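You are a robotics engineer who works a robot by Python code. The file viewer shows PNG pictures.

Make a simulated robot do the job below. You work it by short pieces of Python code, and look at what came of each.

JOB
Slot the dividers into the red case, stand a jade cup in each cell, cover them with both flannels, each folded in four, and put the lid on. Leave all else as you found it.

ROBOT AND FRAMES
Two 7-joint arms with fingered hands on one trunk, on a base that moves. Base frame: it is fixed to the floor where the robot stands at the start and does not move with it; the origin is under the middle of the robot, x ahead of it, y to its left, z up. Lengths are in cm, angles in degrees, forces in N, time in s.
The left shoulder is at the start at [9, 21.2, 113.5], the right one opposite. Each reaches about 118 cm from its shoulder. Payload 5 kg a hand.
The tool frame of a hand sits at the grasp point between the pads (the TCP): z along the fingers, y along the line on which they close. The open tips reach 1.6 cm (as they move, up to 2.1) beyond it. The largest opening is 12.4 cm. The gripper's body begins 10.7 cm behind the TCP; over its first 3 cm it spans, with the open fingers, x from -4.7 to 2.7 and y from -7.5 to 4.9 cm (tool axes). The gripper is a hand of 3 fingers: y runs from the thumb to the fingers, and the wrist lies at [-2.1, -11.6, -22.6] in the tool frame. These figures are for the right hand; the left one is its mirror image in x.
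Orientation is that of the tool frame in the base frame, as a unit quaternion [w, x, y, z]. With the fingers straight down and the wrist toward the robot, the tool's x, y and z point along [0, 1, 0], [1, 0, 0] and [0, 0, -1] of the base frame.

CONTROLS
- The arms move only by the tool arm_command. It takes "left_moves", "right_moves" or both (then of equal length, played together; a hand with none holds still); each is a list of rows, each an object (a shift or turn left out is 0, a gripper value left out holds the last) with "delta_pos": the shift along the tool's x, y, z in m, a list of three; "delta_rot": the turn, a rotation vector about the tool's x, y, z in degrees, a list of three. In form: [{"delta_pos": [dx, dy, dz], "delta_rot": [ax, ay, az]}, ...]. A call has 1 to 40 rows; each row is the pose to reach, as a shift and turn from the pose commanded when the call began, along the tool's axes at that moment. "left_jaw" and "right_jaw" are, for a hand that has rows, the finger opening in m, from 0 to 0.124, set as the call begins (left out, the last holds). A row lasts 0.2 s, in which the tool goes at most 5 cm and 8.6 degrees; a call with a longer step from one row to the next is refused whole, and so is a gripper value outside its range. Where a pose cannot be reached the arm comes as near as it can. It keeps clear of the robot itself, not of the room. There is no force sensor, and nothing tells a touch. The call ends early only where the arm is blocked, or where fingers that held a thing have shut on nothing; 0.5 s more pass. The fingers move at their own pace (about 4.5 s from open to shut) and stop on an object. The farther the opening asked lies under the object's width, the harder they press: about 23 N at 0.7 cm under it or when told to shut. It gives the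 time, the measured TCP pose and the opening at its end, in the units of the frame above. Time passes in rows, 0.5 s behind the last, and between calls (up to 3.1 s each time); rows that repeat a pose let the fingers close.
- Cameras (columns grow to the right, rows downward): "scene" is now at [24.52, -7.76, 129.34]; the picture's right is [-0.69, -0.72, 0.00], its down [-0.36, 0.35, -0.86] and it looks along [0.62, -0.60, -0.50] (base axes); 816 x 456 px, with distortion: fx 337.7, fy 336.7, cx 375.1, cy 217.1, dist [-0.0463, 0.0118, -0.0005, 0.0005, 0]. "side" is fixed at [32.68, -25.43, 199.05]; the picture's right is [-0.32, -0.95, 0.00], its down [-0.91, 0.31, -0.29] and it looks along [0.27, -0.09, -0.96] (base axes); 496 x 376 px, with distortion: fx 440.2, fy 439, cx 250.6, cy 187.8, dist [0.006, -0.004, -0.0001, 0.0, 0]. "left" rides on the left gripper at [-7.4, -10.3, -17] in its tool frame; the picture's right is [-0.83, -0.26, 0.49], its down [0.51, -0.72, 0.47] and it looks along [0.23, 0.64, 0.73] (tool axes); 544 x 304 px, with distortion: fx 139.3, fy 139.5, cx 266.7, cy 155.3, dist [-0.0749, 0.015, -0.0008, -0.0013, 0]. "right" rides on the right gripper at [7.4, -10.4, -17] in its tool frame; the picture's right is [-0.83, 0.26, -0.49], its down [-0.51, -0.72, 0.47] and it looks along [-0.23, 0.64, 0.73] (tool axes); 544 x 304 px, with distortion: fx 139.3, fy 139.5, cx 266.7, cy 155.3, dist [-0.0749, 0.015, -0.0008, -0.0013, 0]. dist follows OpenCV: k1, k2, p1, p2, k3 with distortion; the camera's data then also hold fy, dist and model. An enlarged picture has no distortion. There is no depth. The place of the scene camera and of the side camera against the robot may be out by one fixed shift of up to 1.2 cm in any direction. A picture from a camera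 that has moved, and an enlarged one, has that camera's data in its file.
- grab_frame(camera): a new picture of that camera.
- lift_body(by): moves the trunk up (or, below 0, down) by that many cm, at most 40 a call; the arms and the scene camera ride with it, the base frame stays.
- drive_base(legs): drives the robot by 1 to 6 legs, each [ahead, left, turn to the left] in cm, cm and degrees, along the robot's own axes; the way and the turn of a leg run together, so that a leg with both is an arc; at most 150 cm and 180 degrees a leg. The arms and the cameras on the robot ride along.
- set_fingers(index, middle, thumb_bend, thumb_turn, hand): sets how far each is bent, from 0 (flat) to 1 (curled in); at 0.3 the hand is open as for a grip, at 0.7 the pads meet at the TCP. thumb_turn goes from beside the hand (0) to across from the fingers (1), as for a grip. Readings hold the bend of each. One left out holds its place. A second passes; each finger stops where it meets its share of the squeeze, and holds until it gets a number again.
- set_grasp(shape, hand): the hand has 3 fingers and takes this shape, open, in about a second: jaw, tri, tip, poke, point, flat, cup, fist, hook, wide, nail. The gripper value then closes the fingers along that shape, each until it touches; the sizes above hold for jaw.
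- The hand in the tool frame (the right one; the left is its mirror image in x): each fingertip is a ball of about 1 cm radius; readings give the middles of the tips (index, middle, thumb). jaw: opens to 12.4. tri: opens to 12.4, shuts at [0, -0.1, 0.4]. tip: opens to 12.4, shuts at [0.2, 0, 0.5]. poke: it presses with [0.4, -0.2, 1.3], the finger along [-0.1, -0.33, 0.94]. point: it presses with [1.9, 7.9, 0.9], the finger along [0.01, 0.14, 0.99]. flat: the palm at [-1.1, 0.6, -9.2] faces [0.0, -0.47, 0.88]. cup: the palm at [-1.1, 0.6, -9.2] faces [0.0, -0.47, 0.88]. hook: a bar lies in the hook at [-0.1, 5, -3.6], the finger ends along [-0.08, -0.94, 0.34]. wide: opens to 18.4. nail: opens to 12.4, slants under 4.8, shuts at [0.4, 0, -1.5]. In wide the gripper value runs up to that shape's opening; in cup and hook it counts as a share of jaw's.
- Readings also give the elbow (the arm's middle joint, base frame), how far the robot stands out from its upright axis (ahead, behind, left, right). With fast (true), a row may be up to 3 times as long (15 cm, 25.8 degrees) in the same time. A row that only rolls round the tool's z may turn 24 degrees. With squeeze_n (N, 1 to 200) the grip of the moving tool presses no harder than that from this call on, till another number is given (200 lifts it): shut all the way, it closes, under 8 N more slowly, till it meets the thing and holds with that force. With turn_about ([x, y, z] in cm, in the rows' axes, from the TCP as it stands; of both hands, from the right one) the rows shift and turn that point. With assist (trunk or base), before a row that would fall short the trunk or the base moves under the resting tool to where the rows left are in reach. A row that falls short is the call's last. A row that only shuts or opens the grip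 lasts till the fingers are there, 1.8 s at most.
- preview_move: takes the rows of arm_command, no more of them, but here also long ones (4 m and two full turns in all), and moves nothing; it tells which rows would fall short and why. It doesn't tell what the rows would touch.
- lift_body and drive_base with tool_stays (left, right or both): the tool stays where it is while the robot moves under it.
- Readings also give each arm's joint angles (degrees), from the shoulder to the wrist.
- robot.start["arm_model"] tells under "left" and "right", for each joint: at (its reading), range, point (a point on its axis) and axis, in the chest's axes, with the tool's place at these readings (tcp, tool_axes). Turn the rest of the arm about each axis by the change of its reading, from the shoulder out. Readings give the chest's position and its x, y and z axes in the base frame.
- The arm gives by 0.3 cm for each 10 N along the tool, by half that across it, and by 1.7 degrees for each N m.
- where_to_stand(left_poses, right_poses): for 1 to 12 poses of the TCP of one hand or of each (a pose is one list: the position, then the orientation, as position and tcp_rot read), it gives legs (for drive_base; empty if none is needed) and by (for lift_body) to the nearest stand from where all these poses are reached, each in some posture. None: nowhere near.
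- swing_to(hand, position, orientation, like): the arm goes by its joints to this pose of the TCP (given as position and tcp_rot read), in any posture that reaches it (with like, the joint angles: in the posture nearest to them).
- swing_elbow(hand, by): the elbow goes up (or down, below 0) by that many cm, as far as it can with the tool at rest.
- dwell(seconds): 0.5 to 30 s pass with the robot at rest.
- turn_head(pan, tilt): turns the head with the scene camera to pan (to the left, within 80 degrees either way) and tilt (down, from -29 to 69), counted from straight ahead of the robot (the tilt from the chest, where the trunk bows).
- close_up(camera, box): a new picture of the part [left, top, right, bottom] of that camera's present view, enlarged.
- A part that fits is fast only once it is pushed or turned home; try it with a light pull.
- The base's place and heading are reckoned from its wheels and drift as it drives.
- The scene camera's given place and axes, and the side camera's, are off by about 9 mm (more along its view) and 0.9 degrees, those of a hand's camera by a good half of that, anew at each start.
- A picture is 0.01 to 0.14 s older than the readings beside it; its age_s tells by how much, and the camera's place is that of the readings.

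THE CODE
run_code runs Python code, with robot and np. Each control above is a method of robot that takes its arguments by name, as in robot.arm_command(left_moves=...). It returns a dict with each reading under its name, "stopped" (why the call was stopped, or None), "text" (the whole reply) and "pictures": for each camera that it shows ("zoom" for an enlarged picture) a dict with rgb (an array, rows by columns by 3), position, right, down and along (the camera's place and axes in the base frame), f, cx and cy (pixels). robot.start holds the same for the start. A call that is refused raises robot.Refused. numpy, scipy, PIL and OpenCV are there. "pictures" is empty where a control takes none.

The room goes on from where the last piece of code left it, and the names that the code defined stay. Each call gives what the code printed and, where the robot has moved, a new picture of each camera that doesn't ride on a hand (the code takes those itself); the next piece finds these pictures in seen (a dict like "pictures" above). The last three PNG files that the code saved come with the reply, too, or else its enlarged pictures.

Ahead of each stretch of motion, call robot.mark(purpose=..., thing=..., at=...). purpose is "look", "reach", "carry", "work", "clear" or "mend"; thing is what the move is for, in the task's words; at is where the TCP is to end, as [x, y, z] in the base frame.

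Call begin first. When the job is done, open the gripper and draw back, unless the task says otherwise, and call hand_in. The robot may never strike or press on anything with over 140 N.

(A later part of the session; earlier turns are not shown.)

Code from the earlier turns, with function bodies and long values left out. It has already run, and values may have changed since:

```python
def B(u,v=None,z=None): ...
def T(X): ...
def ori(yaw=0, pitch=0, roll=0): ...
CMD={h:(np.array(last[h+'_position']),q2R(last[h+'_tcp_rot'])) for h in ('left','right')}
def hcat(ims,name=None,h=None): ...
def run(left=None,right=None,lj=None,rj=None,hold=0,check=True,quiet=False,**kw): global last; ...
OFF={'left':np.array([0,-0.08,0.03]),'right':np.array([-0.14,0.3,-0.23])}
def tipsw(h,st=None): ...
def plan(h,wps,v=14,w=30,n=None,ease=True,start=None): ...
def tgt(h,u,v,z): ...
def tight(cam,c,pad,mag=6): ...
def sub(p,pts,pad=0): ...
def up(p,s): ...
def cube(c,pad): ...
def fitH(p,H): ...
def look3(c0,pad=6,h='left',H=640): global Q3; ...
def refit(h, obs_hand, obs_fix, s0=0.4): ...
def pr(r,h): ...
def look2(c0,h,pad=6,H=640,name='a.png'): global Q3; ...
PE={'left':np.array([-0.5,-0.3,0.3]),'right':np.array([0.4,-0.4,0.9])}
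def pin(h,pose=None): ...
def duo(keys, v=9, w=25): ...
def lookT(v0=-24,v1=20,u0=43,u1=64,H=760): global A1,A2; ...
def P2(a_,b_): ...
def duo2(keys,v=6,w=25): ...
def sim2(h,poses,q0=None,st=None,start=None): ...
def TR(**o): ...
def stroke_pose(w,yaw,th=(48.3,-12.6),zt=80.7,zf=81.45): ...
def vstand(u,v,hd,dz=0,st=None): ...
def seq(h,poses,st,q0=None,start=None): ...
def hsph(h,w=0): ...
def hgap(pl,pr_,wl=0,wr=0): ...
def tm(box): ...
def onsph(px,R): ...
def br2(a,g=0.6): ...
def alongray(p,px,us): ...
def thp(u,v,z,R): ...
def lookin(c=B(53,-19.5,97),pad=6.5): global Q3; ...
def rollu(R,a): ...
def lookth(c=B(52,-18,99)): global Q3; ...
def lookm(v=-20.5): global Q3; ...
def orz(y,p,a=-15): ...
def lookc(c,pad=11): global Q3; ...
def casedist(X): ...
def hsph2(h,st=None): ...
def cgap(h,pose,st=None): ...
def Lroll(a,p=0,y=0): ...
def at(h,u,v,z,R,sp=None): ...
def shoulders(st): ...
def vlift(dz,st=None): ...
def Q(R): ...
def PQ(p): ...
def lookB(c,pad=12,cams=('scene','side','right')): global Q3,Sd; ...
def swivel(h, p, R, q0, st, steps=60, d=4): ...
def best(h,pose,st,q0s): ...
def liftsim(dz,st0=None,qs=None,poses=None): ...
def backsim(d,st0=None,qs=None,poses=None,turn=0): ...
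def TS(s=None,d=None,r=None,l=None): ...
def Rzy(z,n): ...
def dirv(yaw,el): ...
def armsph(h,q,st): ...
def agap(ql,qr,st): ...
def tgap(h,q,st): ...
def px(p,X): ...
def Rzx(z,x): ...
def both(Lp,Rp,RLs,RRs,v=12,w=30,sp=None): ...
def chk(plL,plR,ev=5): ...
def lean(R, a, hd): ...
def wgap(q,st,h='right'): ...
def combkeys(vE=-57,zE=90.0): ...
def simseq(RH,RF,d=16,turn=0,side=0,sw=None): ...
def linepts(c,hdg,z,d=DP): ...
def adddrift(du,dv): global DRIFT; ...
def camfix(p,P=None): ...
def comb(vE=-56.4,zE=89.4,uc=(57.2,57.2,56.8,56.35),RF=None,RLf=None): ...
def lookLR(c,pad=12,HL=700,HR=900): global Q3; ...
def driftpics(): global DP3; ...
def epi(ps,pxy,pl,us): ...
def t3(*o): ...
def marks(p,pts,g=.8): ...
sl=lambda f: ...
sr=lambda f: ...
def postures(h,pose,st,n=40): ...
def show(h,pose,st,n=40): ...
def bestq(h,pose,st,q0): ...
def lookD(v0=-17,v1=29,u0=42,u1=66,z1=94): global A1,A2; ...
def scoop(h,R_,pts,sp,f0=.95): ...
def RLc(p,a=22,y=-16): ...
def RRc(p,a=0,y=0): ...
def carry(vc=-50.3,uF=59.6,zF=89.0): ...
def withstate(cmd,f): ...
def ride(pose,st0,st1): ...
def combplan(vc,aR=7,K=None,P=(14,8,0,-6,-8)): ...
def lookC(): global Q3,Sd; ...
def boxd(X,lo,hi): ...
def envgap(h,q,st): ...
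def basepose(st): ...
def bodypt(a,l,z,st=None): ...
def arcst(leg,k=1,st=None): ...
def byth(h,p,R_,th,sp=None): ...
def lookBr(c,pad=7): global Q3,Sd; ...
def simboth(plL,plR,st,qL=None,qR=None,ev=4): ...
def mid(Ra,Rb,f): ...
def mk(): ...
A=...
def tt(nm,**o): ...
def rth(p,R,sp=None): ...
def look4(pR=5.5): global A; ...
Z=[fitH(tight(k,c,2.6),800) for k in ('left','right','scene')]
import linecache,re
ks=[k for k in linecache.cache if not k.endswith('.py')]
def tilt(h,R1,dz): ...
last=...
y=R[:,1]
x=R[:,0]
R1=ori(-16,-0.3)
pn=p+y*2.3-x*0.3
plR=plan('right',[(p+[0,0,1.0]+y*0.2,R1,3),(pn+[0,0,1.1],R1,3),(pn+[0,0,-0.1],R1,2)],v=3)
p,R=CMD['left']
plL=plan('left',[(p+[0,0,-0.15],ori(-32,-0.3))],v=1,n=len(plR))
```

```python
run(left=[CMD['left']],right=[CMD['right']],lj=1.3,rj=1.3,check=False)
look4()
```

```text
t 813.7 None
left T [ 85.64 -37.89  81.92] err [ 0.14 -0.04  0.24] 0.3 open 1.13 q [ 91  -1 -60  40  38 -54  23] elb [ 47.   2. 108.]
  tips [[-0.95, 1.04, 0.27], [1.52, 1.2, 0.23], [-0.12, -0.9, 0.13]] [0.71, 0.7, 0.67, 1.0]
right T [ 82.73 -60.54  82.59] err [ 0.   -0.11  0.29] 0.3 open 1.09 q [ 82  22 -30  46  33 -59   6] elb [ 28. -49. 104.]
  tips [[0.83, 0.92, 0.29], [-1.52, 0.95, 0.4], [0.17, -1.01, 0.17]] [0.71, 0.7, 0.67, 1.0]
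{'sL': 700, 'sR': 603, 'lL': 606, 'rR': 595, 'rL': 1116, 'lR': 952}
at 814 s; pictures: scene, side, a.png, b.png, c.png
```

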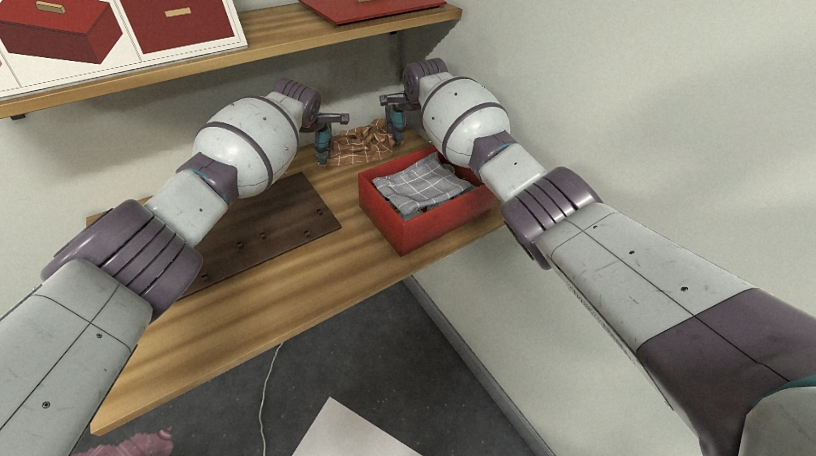

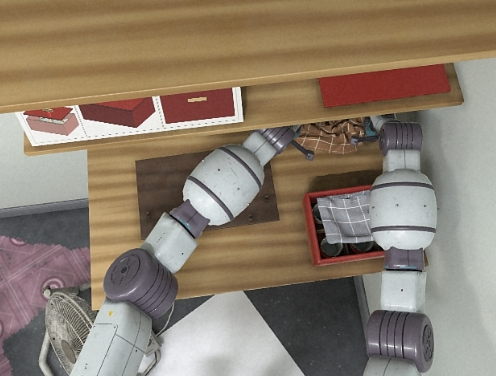

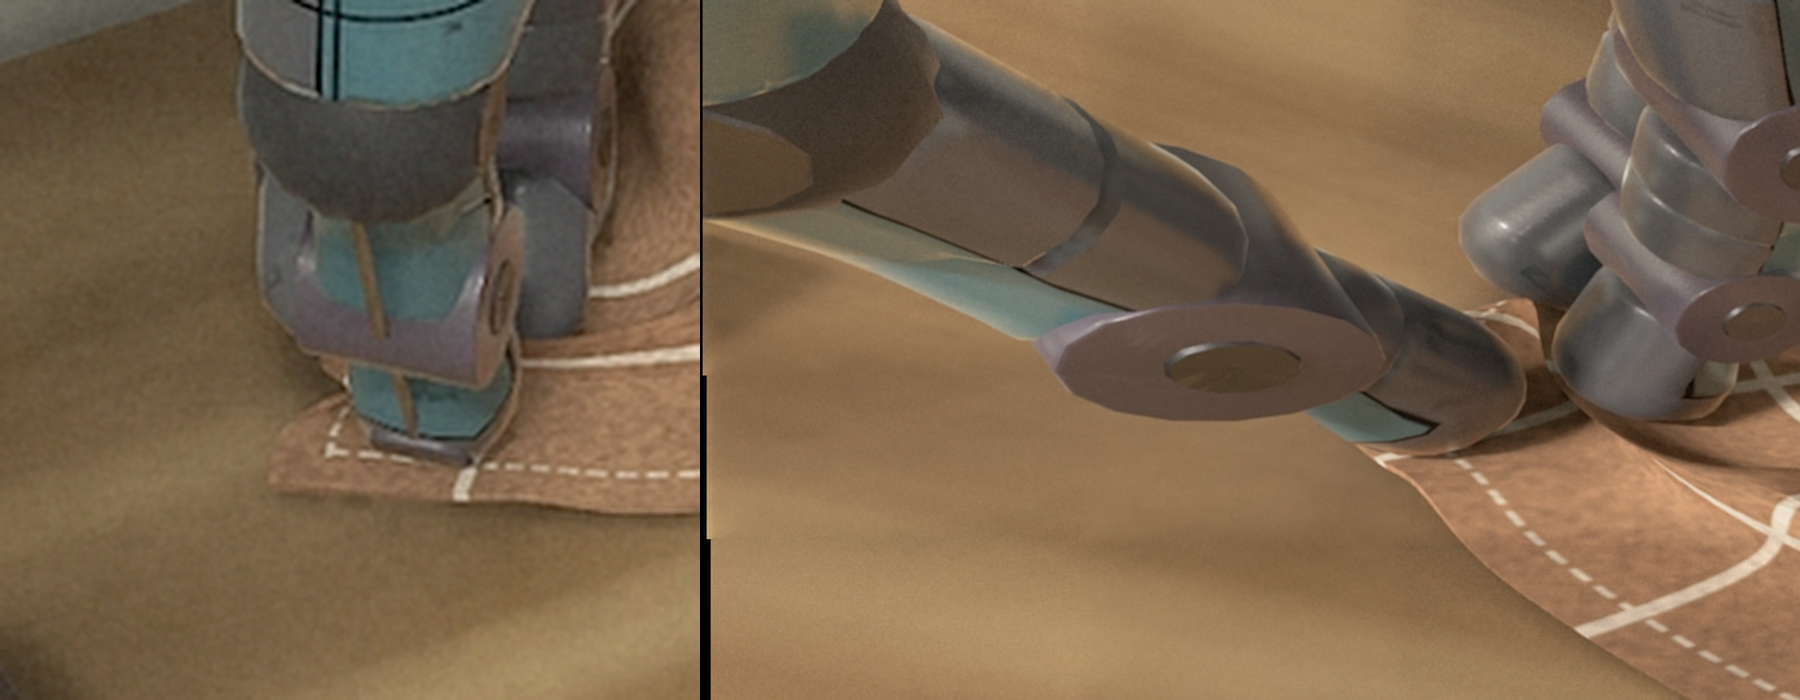

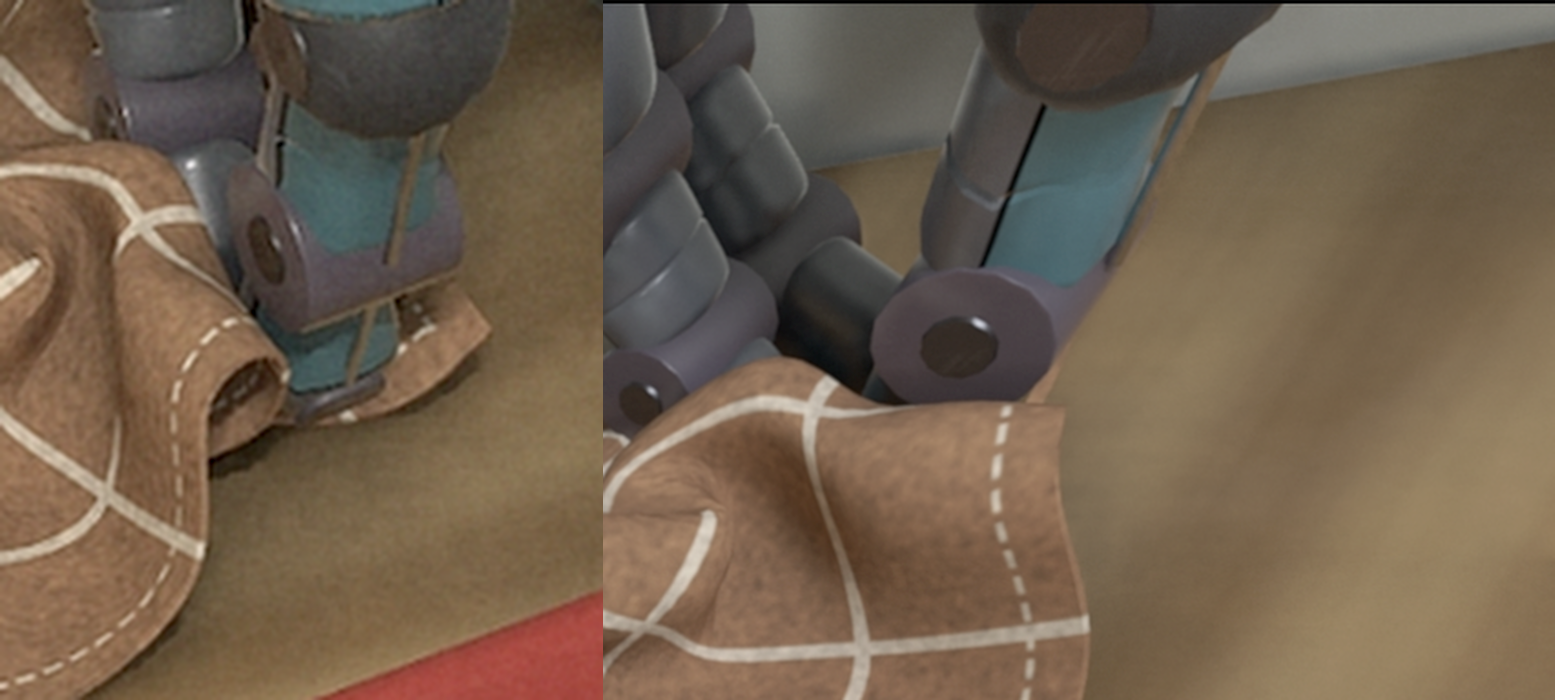

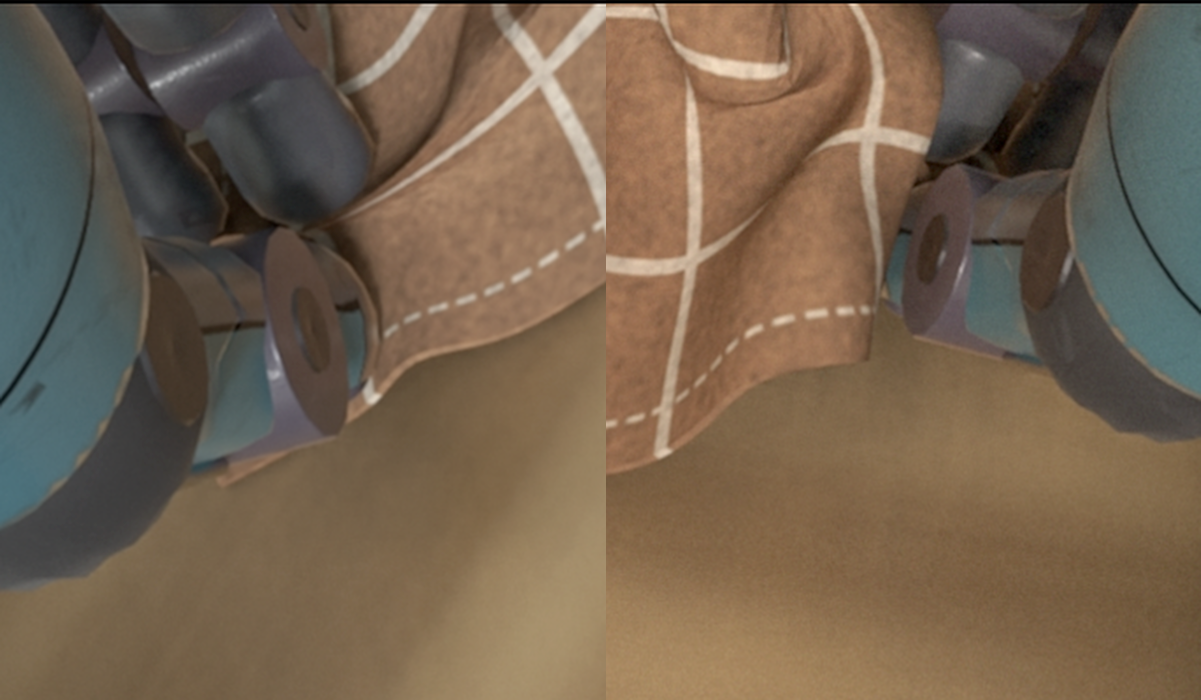

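```python
run(left=[(CMD['left'][0]+[0,0,-0.12],CMD['left'][1])],right=[(CMD['right'][0]+[0,0,-0.12],CMD['right'][1])],lj=0,rj=0,check=False,hold=2)
for h in ('left','right'):
    t_=np.array(last[h+'_fingertips']); print(h,np.linalg.norm(t_[:2]-t_[2],axis=1))
def zoomP(pad=3):
    global Z
    Z={}
    for h,o in (('left','right'),('right','left')):
        c=CMD[h][0]+OFF[h]+B(0.2,-0.2,-0.5)
        Z[h]=[fitH(tight(k,c,pad),640) for k in (o,h,'scene')]
        im=[br2(z['rgb'],.7) for z in Z[h]]; im[0]=im[0][:,max(0,im[0].shape[1]//2-400):im[0].shape[1]//2+400]
        hcat([i[:,:800] if j==0 else i[:,max(0,i.shape[1]//2-290):i.shape[1]//2+290] for j,i in enumerate(im)],h+'.png')
zoomP()
```

```text
t 815.5 None
left T [ 85.66 -37.87  81.96] err [ 0.17 -0.01  0.4 ] 0.3 open 0.36 q [ 91  -1 -60  40  38 -54  23] elb [ 47.   2. 108.]
  tips [[-0.92, 0.68, 0.36], [1.48, 0.82, 0.27], [-0.05, -0.69, 0.06]] [0.71, 0.71, 0.7, 1.0]
right T [ 82.76 -60.51  82.62] err [ 0.03 -0.07  0.44] 0.3 open 0.23 q [ 82  22 -30  46  33 -59   6] elb [ 28. -49. 104.]
  tips [[0.8, 0.55, 0.31], [-1.42, 0.5, 0.3], [-0.12, -0.45, 0.02]] [0.71, 0.71, 0.71, 1.0]
left [1.65 2.16]
right [1.39 1.63]
at 816 s; pictures: scene, side, left.png, right.png
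```

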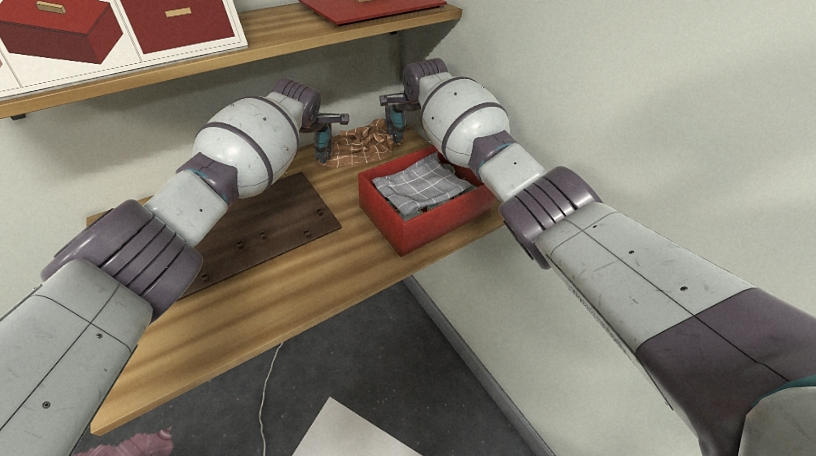

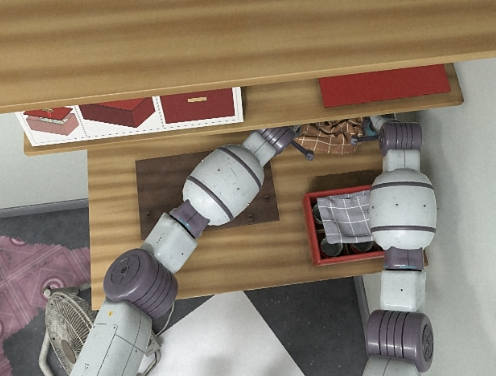

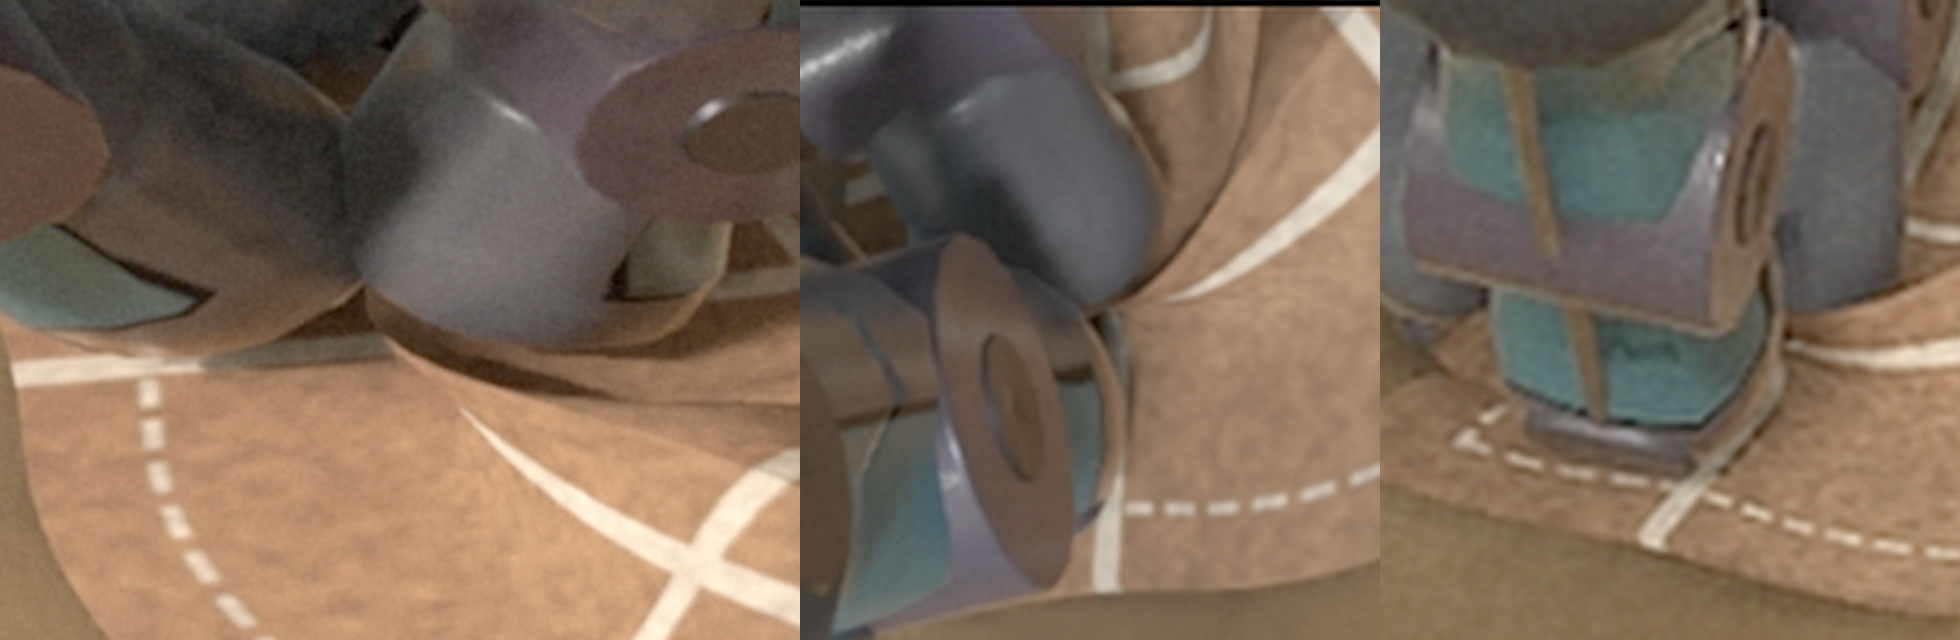

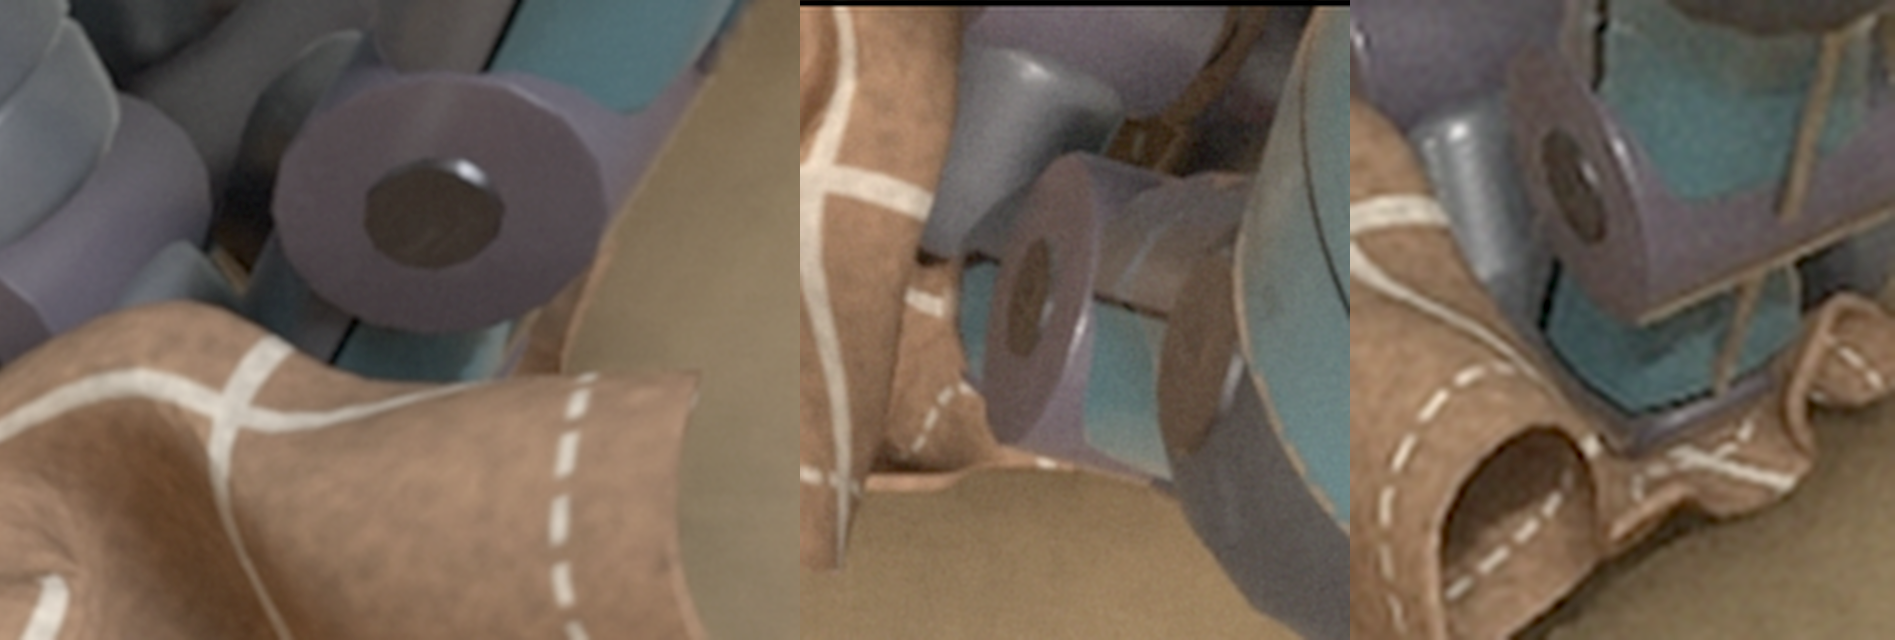

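```python
def up(h,d): return (CMD[h][0]+B(*d),CMD[h][1])
plL=plan('left',[up('left',(-0.3,0,2.2))],v=3); plR=plan('right',[up('right',(-0.3,0,2.2))],v=3,n=len(plL))
run(left=plL,right=plR,check=False)
look4()
```

```text
t 817.9 None
left T [ 85.28 -37.89  83.65] err [ 0.08 -0.03 -0.11] 0.1 open 0.27 q [ 91   0 -60  44  38 -57  24] elb [ 47.   3. 108.]
  tips [[-0.91, 0.86, 0.41], [1.57, 0.8, 0.31], [0.07, -0.55, 0.25]] [0.71, 0.71, 0.7, 1.0]
right T [ 82.45 -60.59  84.4 ] err [ 0.02 -0.15  0.02] 0.1 open 0.2 q [ 82  22 -30  48  33 -61   7] elb [ 28. -50. 104.]
  tips [[0.98, 0.66, 0.4], [-1.46, 0.37, 0.16], [-0.06, -0.25, 0.02]] [0.71, 0.72, 0.71, 1.0]
Traceback (most recent call last):
  File "code439", line 4, in <module>
    look4()
    ~~~~~^^
  File "code430", line 11, in look4
    A=dict(sL=fitH(tight('scene',cL,5.5),700),sR=fitH(tight('scene',cR,pR),700),lL=fitH(tight('left',cL,5),700),rR=fitH(tight('right',cR,5),700),rL=fitH(tight('right',cL,5.5),700),lR=fitH(tight('left',cR,pR),700))
              ~~~~^^^^^^^^^^^^^^^^^^^^^^^^^^^
  File "code117", line 6, in fitH
    def fitH(p,H): return up(p,H/p['rgb'].shape[0])
                          ~~^^^^^^^^^^^^^^^^^^^^^^^
  File "code439", line 1, in up
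    def up(h,d): return (CMD[h][0]+B(*d),CMD[h][1])
                         ~~~^^^
TypeError: unhashable type: 'dict'
at 818 s; pictures: scene, side, 4301_zoom.png
```

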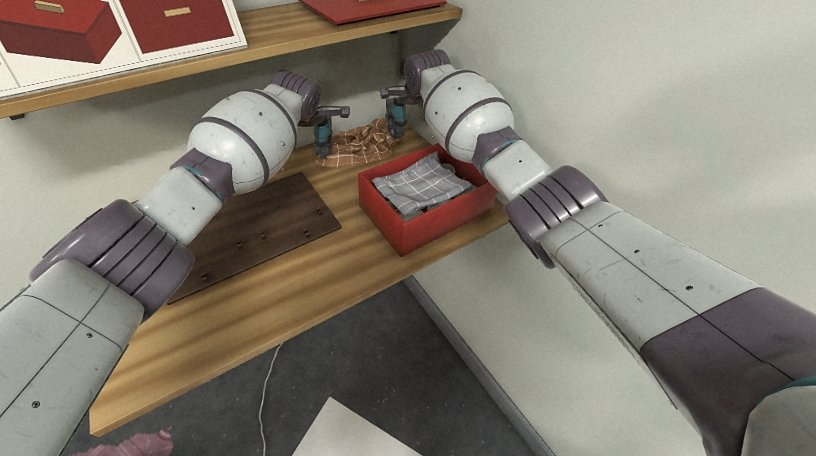

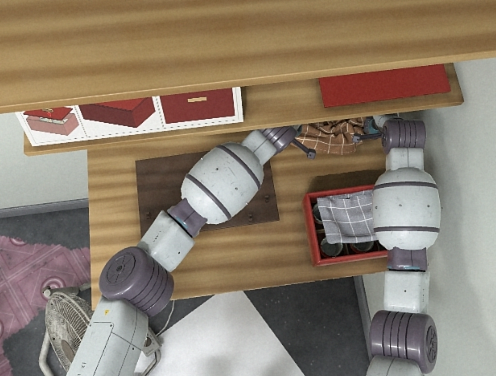

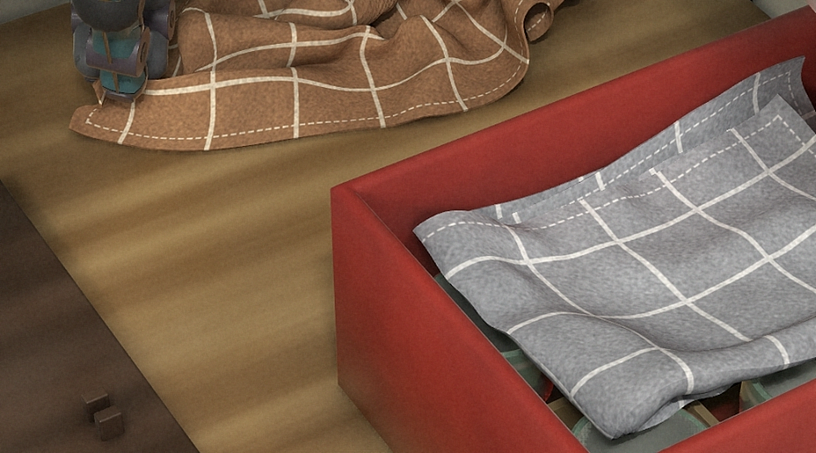

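```python
shift=up
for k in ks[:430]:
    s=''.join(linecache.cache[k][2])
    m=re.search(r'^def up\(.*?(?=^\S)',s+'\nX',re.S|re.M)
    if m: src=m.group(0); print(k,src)
exec(src)
look4()
```

```text
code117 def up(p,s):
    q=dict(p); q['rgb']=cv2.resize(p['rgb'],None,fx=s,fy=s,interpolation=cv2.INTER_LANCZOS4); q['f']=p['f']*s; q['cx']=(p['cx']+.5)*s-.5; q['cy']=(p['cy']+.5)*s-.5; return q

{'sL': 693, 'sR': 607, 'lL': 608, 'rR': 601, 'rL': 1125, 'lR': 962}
at 818 s; pictures: a.png, b.png, c.png
```

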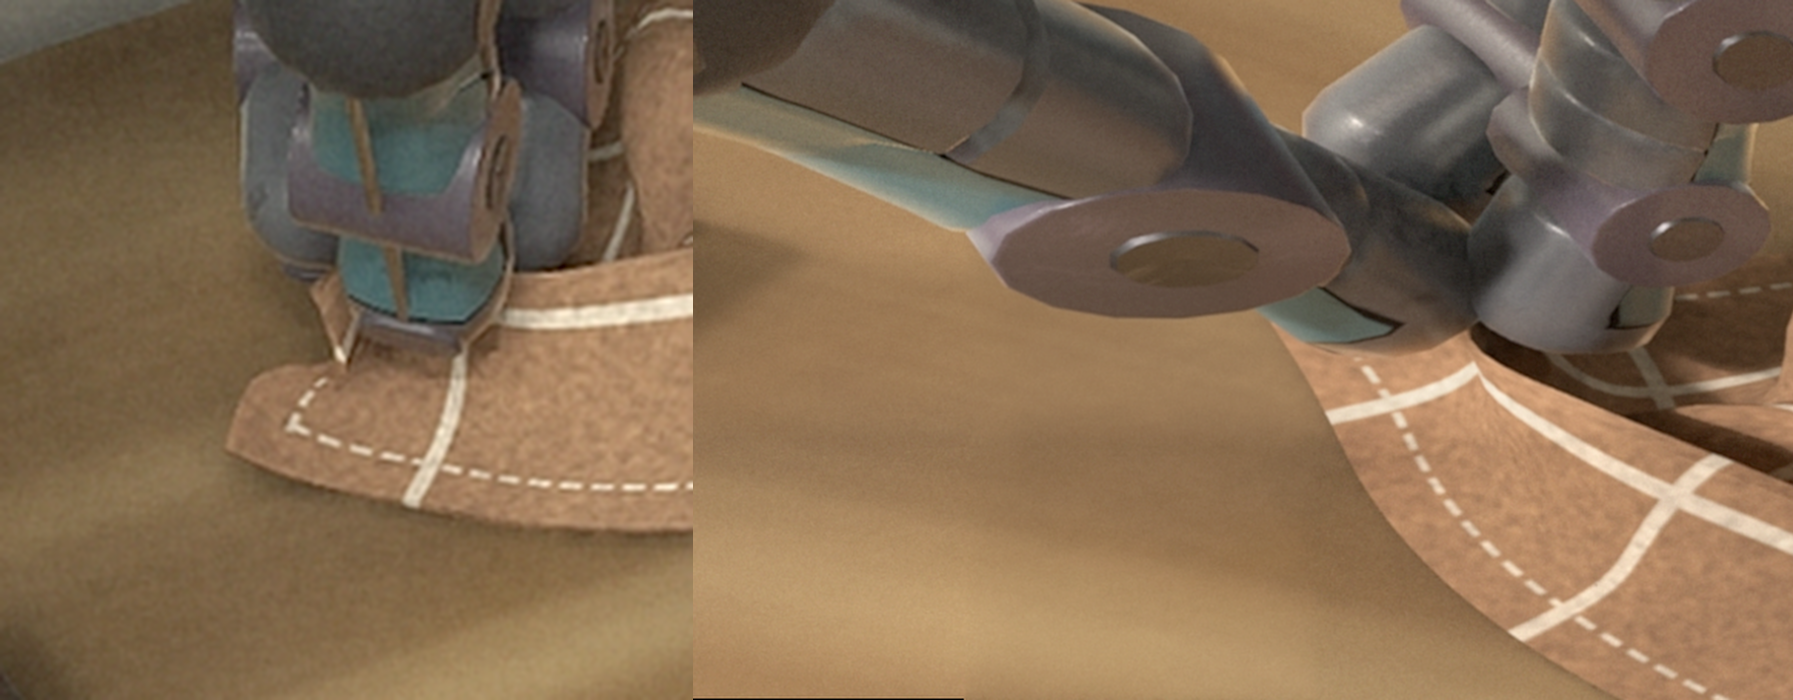

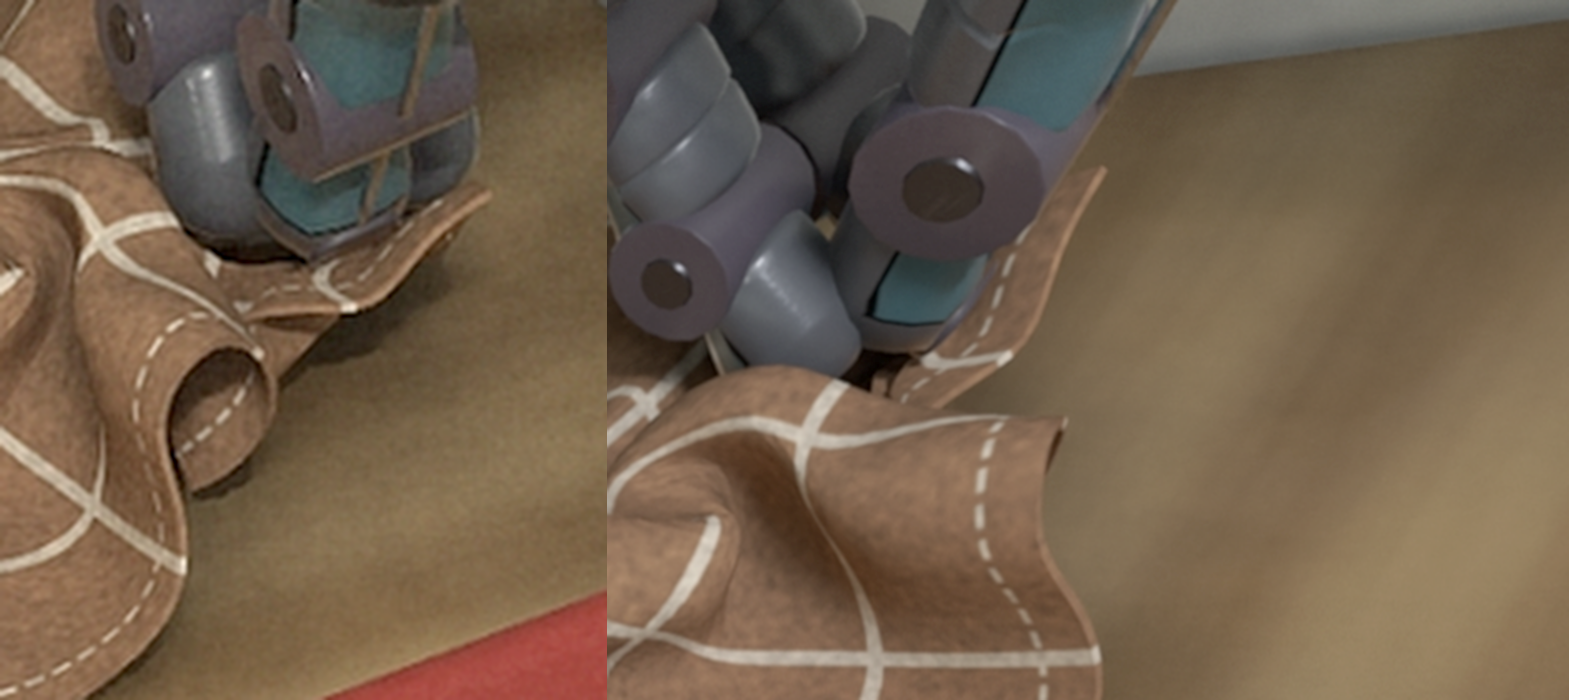

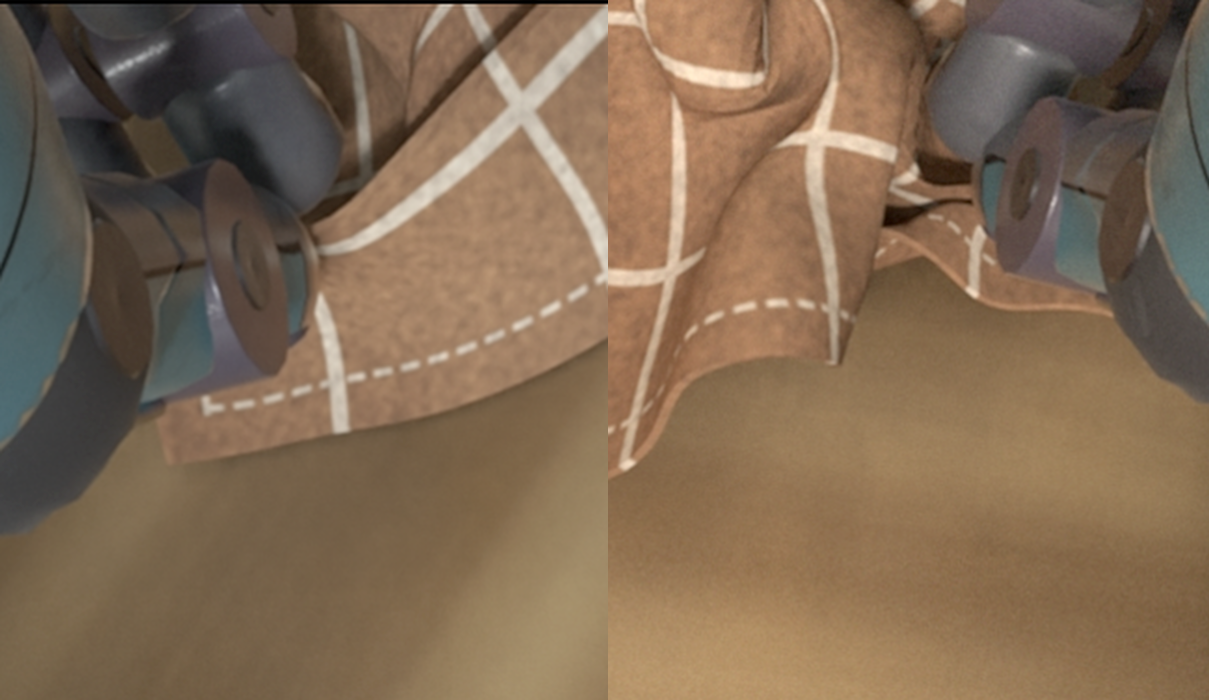

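```python
PE['left']=np.array([0,0,0.8]);PE['right']=np.array([0,0,0.8])
print(pin('left'),pin('right'))
Lp=[(82,-36.2,84.8),(76.5,-34.5,89),(71.5,-32.5,97.5),(68.7,-29.8,107),(66.5,-26.5,118)]
Rp=[(80.3,-59.2,85.2),(76,-59.2,89),(71.5,-59,97.5),(68.7,-58.4,107),(66.5,-57.3,118)]
RLs=[ori(-31,5),ori(-29,16),ori(-26,27),ori(-24,30),ori(-22,32)]; RRs=[ori(-15,5),ori(-14,16),ori(-13,27),ori(-12,30),ori(-11,32)]
plL,plR=both(Lp,Rp,RLs,RRs,sp=[5,8,10,11,11],w=25); print(len(plL))
ol,orr=simboth(plL,plR,last,ev=4)
print([envgap('left',q,last)['sh1'][0] for q,_ in ol]); print([envgap('right',q,last)['sh1'][0] for q,_ in orr]); print([envgap('right',q,last)['wall'][0] for q,_ in orr])
```

```text
[ 85.05 -37.25  83.  ] [ 82.16 -59.36  83.28]
27
   3 [ 83. -37.  85.] [ 88   5 -61  56  34 -58  31] m 28 e 0.0 elb [ 47.   7. 106.] wr [ 74. -29. 107.]
   7 [ 79. -36.  88.] [ 83  12 -62  75  23 -62  43] m 35 e 0.0 elb [ 47.  13. 102.] wr [ 66. -26. 107.]
   11 [ 74. -34.  93.] [ 80  17 -61  91  12 -66  52] m 40 e 0.0 elb [ 46.  18. 100.] wr [ 59. -24. 110.]
   15 [ 71. -33. 100.] [ 79  19 -60 103   5 -73  56] m 41 e 0.0 elb [ 46.  20. 100.] wr [ 53. -22. 114.]
   19 [ 68. -30. 108.] [ 83  20 -58 111   7 -81  56] m 33 e 0.0 elb [ 47.  20. 103.] wr [ 50. -20. 121.]
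   23 [ 67. -28. 116.] [ 87  21 -54 116  10 -89  55] m 26 e 0.0 elb [ 49.  20. 106.] wr [ 48. -18. 129.]
   26 [ 66. -27. 119.] [ 89  21 -53 117  12 -92  54] m 23 e 0.0 elb [ 49.  20. 108.] wr [ 47. -17. 132.]
   3 [ 81. -60.  86.] [ 78  25 -29  57  32 -61   9] m 48 e 0.0 elb [ 25. -51. 102.] wr [ 68. -59. 107.]
   7 [ 78. -60.  88.] [ 71  31 -26  72  31 -58  13] m 54 e 0.0 elb [ 19. -54.  99.] wr [ 62. -58. 108.]
   11 [ 74. -60.  93.] [ 63  36 -22  86  29 -55  17] m 58 e 0.0 elb [ 13. -57.  97.] wr [ 55. -58. 110.]
   15 [ 71. -60. 100.] [ 60  40 -18  97  29 -55  20] m 47 e 0.0 elb [ 10. -59.  97.] wr [ 50. -57. 115.]
   19 [ 69. -59. 108.] [ 62  43 -16 103  32 -60  21] m 41 e 0.0 elb [  9. -61.  99.] wr [ 47. -57. 122.]
   23 [ 67. -59. 116.] [ 67  45 -15 107  36 -66  21] m 37 e 0.0 elb [ 10. -62. 102.] wr [ 45. -56. 129.]
   26 [ 66. -58. 119.] [ 69  45 -15 107  37 -68  21] m 37 e 0.0 elb [ 11. -62. 104.] wr [ 45. -56. 132.]
left {'case': 6.2, 'sh1': 1.9, 'lid': 7.4, 'sh2': 15.9, 'wall': 26.3, 'back': 4.8} marg 23
right {'case': 3.6, 'sh1': 2.7, 'lid': 5.2, 'sh2': 16.0, 'wall': 0.0, 'back': 7.8} marg 37
agap (6.9, (8, 8))
[2.1, 2.1, 2.0, 1.9, 1.9, 2.4, 3.4, 4.6, 6.0, 7.5, 8.7, 8.1, 6.9, 5.9, 5.2, 4.7, 4.5, 3.7, 2.8, 2.6, 3.1, 3.6, 3.4, 3.8, 4.2, 4.6, 4.7]
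[2.7, 2.8, 3.1, 3.5, 4.0, 5.0, 6.3, 7.8, 9.3, 9.7, 9.4, 8.3, 7.2, 6.3, 5.7, 5.2, 5.0, 4.0, 3.1, 3.1, 3.6, 3.9, 3.7, 4.1, 4.5, 4.9, 5.0]
[3.6, 3.7, 3.8, 3.9, 4.1, 4.2, 4.4, 4.3, 4.0, 3.8, 3.6, 3.4, 3.2, 3.1, 2.9, 2.7, 2.5, 2.4, 2.2, 1.9, 1.5, 1.1, 0.7, 0.4, 0.2, 0.0, 0.0]
at 818 s; pictures: none, as the robot has not moved
```

```python
Lp=[(82,-36.2,84.8),(76.5,-34.3,89),(72.2,-31.5,97.5),(70,-26,106),(69,-16.5,111)]
Rp=[(80.3,-59,85.2),(76.2,-58.6,89),(72.2,-57.3,97.5),(70,-54,106),(69,-46.5,111)]
RLs=[ori(-31,5),ori(-29,16),ori(-26,27),ori(-23,30),ori(-19,30)]; RRs=[ori(-15,5),ori(-14,16),ori(-13,27),ori(-11,30),ori(-8,30)]
plL,plR=both(Lp,Rp,RLs,RRs,sp=[5,7,9,10,10],w=25); print(len(plL))
ol,orr=simboth(plL,plR,last,ev=5)
ok=min(min(v[0] for v in envgap(h,q,last).values()) for h,o in (('left',ol),('right',orr)) for q,_ in o); print(ok)
if ok>=1.5:
    robot.mark(purpose='carry',thing='brown flannel',at=[float(x) for x in plR[-1][0].round(1)])
    run(left=plL,right=plR)
    c=B(69,-31,98); Q=fitH(tight('scene',c,20,3),900); hcat([br2(Q['rgb'],.8)],'a.png')
    Z=[fitH(tight(h,CMD[h][0]+B(0,0,-2),6),700) for h in ('left','right')]; hcat([br2(z['rgb'],.8)[:,:950] for z in Z],'b.png')
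```

```text
28
   4 [ 82. -37.  85.] [ 87   7 -61  61  31 -59  34] m 30 e 0.0 elb [ 47.   9. 105.] wr [ 72. -28. 107.]
   9 [ 77. -35.  89.] [ 81  14 -62  83  18 -63  47] m 37 e 0.0 elb [ 46.  16. 101.] wr [ 63. -25. 108.]
   14 [ 73. -33.  97.] [ 79  19 -60  99   7 -70  55] m 42 e 0.0 elb [ 45.  20. 100.] wr [ 56. -22. 112.]
   19 [ 70. -28. 105.] [ 81  23 -57 110   7 -78  56] m 34 e 0.0 elb [ 46.  23. 102.] wr [ 52. -17. 119.]
   24 [ 69. -20. 111.] [ 82  30 -53 119  11 -85  56] m 25 e 0.0 elb [ 46.  29. 104.] wr [ 50. -11. 124.]
   27 [ 69. -17. 112.] [ 81  33 -51 122  13 -86  56] m 22 e 0.0 elb [ 46.  31. 105.] wr [ 49.  -8. 125.]
   4 [ 81. -60.  86.] [ 77  26 -28  61  32 -61  10] m 49 e 0.0 elb [ 24. -52. 101.] wr [ 67. -59. 108.]
   9 [ 77. -60.  90.] [ 67  33 -25  79  30 -57  16] m 56 e 0.0 elb [ 17. -55.  98.] wr [ 59. -58. 108.]
   14 [ 73. -59.  97.] [ 61  37 -20  94  27 -55  20] m 50 e 0.0 elb [ 11. -57.  96.] wr [ 53. -56. 113.]
   19 [ 70. -56. 106.] [ 62  40 -18 103  28 -60  22] m 41 e 0.0 elb [ 11. -59.  98.] wr [ 49. -54. 119.]
   24 [ 69. -50. 111.] [ 65  38 -19 109  29 -67  24] m 35 e 0.0 elb [ 13. -58.  99.] wr [ 48. -49. 125.]
   27 [ 69. -48. 112.] [ 66  37 -20 111  28 -69  25] m 33 e 0.0 elb [ 14. -58.  99.] wr [ 47. -47. 126.]
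left {'case': 6.5, 'sh1': 1.6, 'lid': 7.4, 'sh2': 21.7, 'wall': 26.3, 'back': 4.8} marg 22
right {'case': 3.9, 'sh1': 2.0, 'lid': 4.2, 'sh2': 22.4, 'wall': 3.6, 'back': 7.8} marg 33
agap (6.8, (8, 8))
1.6
!! t: 821.0
left_position: [65.53, -48.29, 93.29]
left_tcp_rot: [0.166, 0.89, 0.418, 0.08]
left_opening: 0.0
left_shape: jaw
left_bend: [0.71, 0.71, 0.73, 1.0]
left_fingertips: [[-0.75, 0.7, 0.4], [1.53, 0.58, 0.41], [0.19, -0.24, 0.07]]
left_joint angles: [80.0, 17.6, -61.4, 93.0, 11.2, -66.9, 52.7]
left_elbow: [48.52, 8.51, 100.41]
right_position: [60.24, -73.41, 93.59]
right_tcp_rot: [0.157, 0.832
t 821.0 stopped in row 14 (right hand): the held thing left the tool; the commanded pose is now the measured one
left T [ 74.14 -33.61  93.29] err [0. 0. 0.] 0.0 open 0.0 q [ 80  18 -61  93  11 -67  53] elb [ 46.  18. 100.]
  tips [[-0.75, 0.7, 0.4], [1.53, 0.58, 0.41], [0.19, -0.24, 0.07]] [0.71, 0.71, 0.73, 1.0]
right T [ 74.19 -59.28  93.59] err [0. 0. 0.] 0.0 open 0.0 q [ 63  36 -23  88  28 -55  20] elb [ 13. -57.  97.]
  tips [[1.02, 0.46, 0.4], [-1.4, 0.35, 0.3], [-0.13, -0.59, 0.23]] [0.71, 0.72, 0.71, 1.0]
at 821 s; pictures: scene, side, a.png, b.png
```

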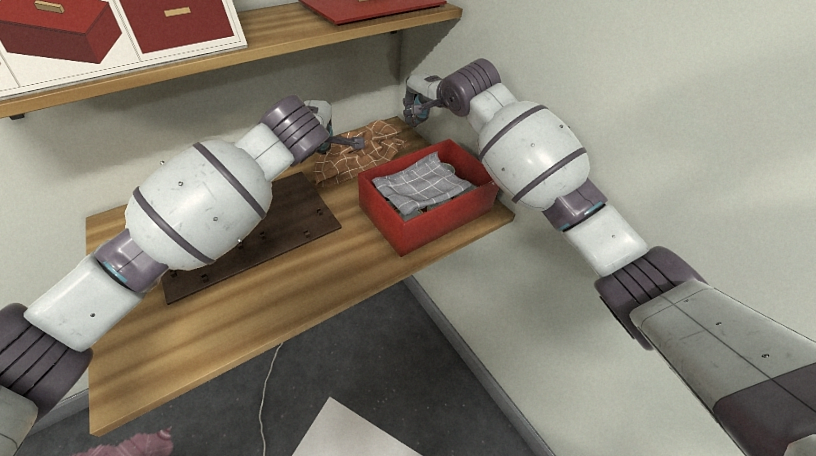

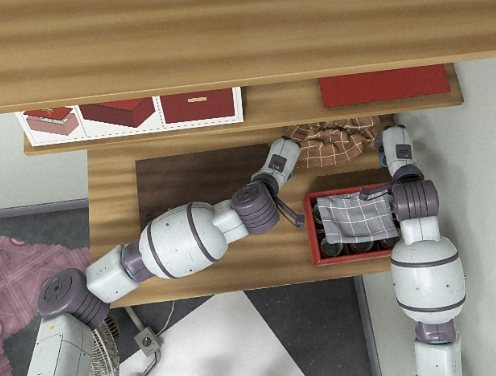

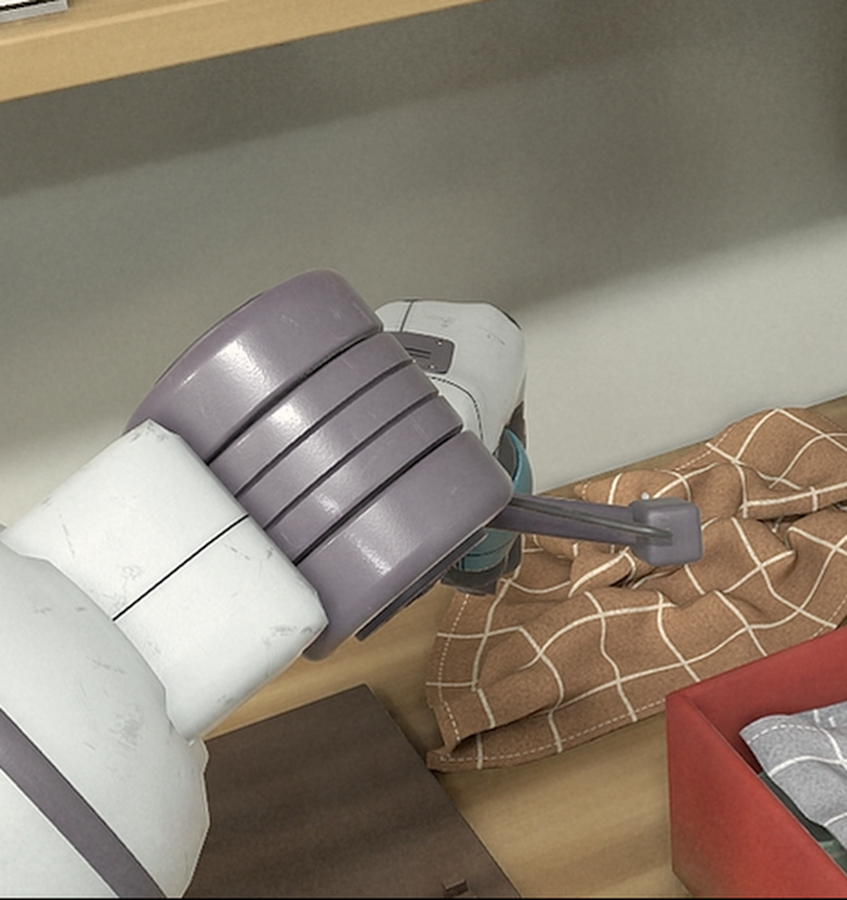

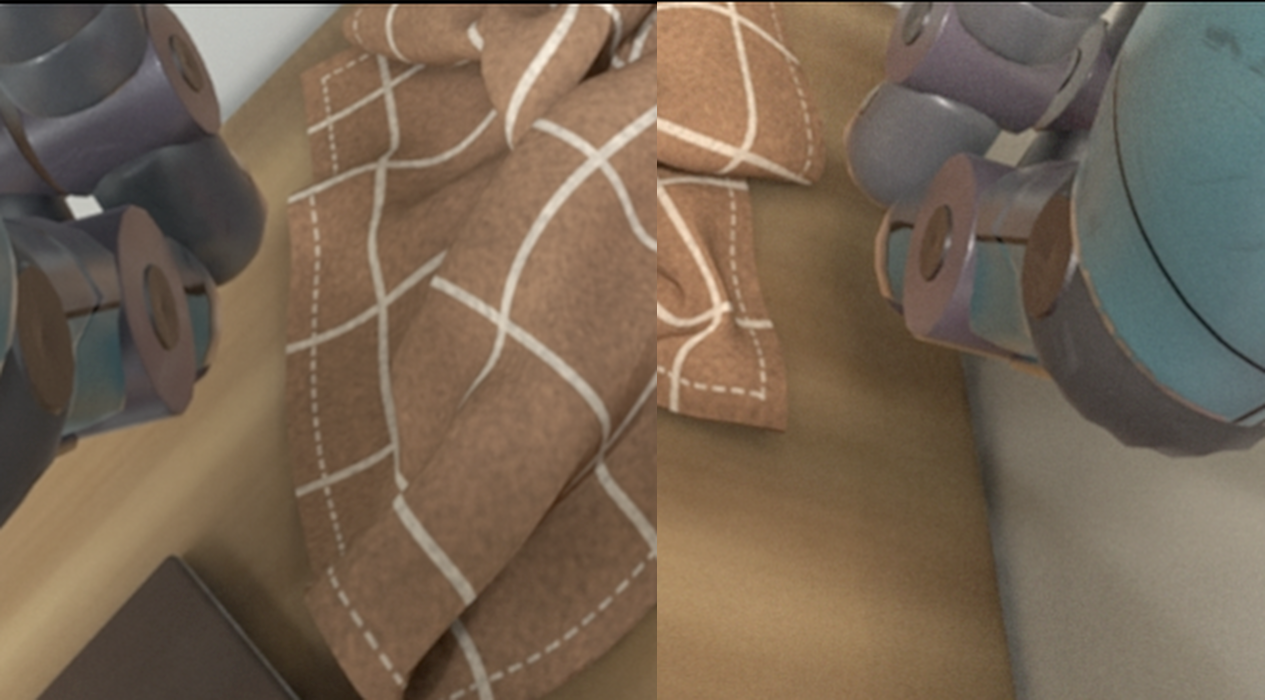

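```python
def look5(cL,cR,pad=7):
    global A
    for _ in range(3): robot.grab_frame(camera='side')
    A=dict(sL=fitH(tight('scene',cL,pad),700),sR=fitH(tight('scene',cR,pad),700),lL=fitH(tight('left',cL,pad),700),rR=fitH(tight('right',cR,pad),700),d=fitH(tight('side',(cL+cR)/2,20),800))
    hcat([br2(A['sL']['rgb'],.8),br2(A['lL']['rgb'],.8)[:,:1100]],'a.png'); hcat([br2(A['sR']['rgb'],.8),br2(A['rR']['rgb'],.8)[:,:1100]],'b.png'); hcat([br2(A['d']['rgb'],.8)],'c.png')
    print({k:v['rgb'].shape[1] for k,v in A.items()})
look5(B(78,-34,81),B(79,-57,81))
```

```text
{'sL': 732, 'sR': 620, 'lL': 646, 'rR': 713, 'd': 841}
at 821 s; pictures: a.png, b.png, c.png
```

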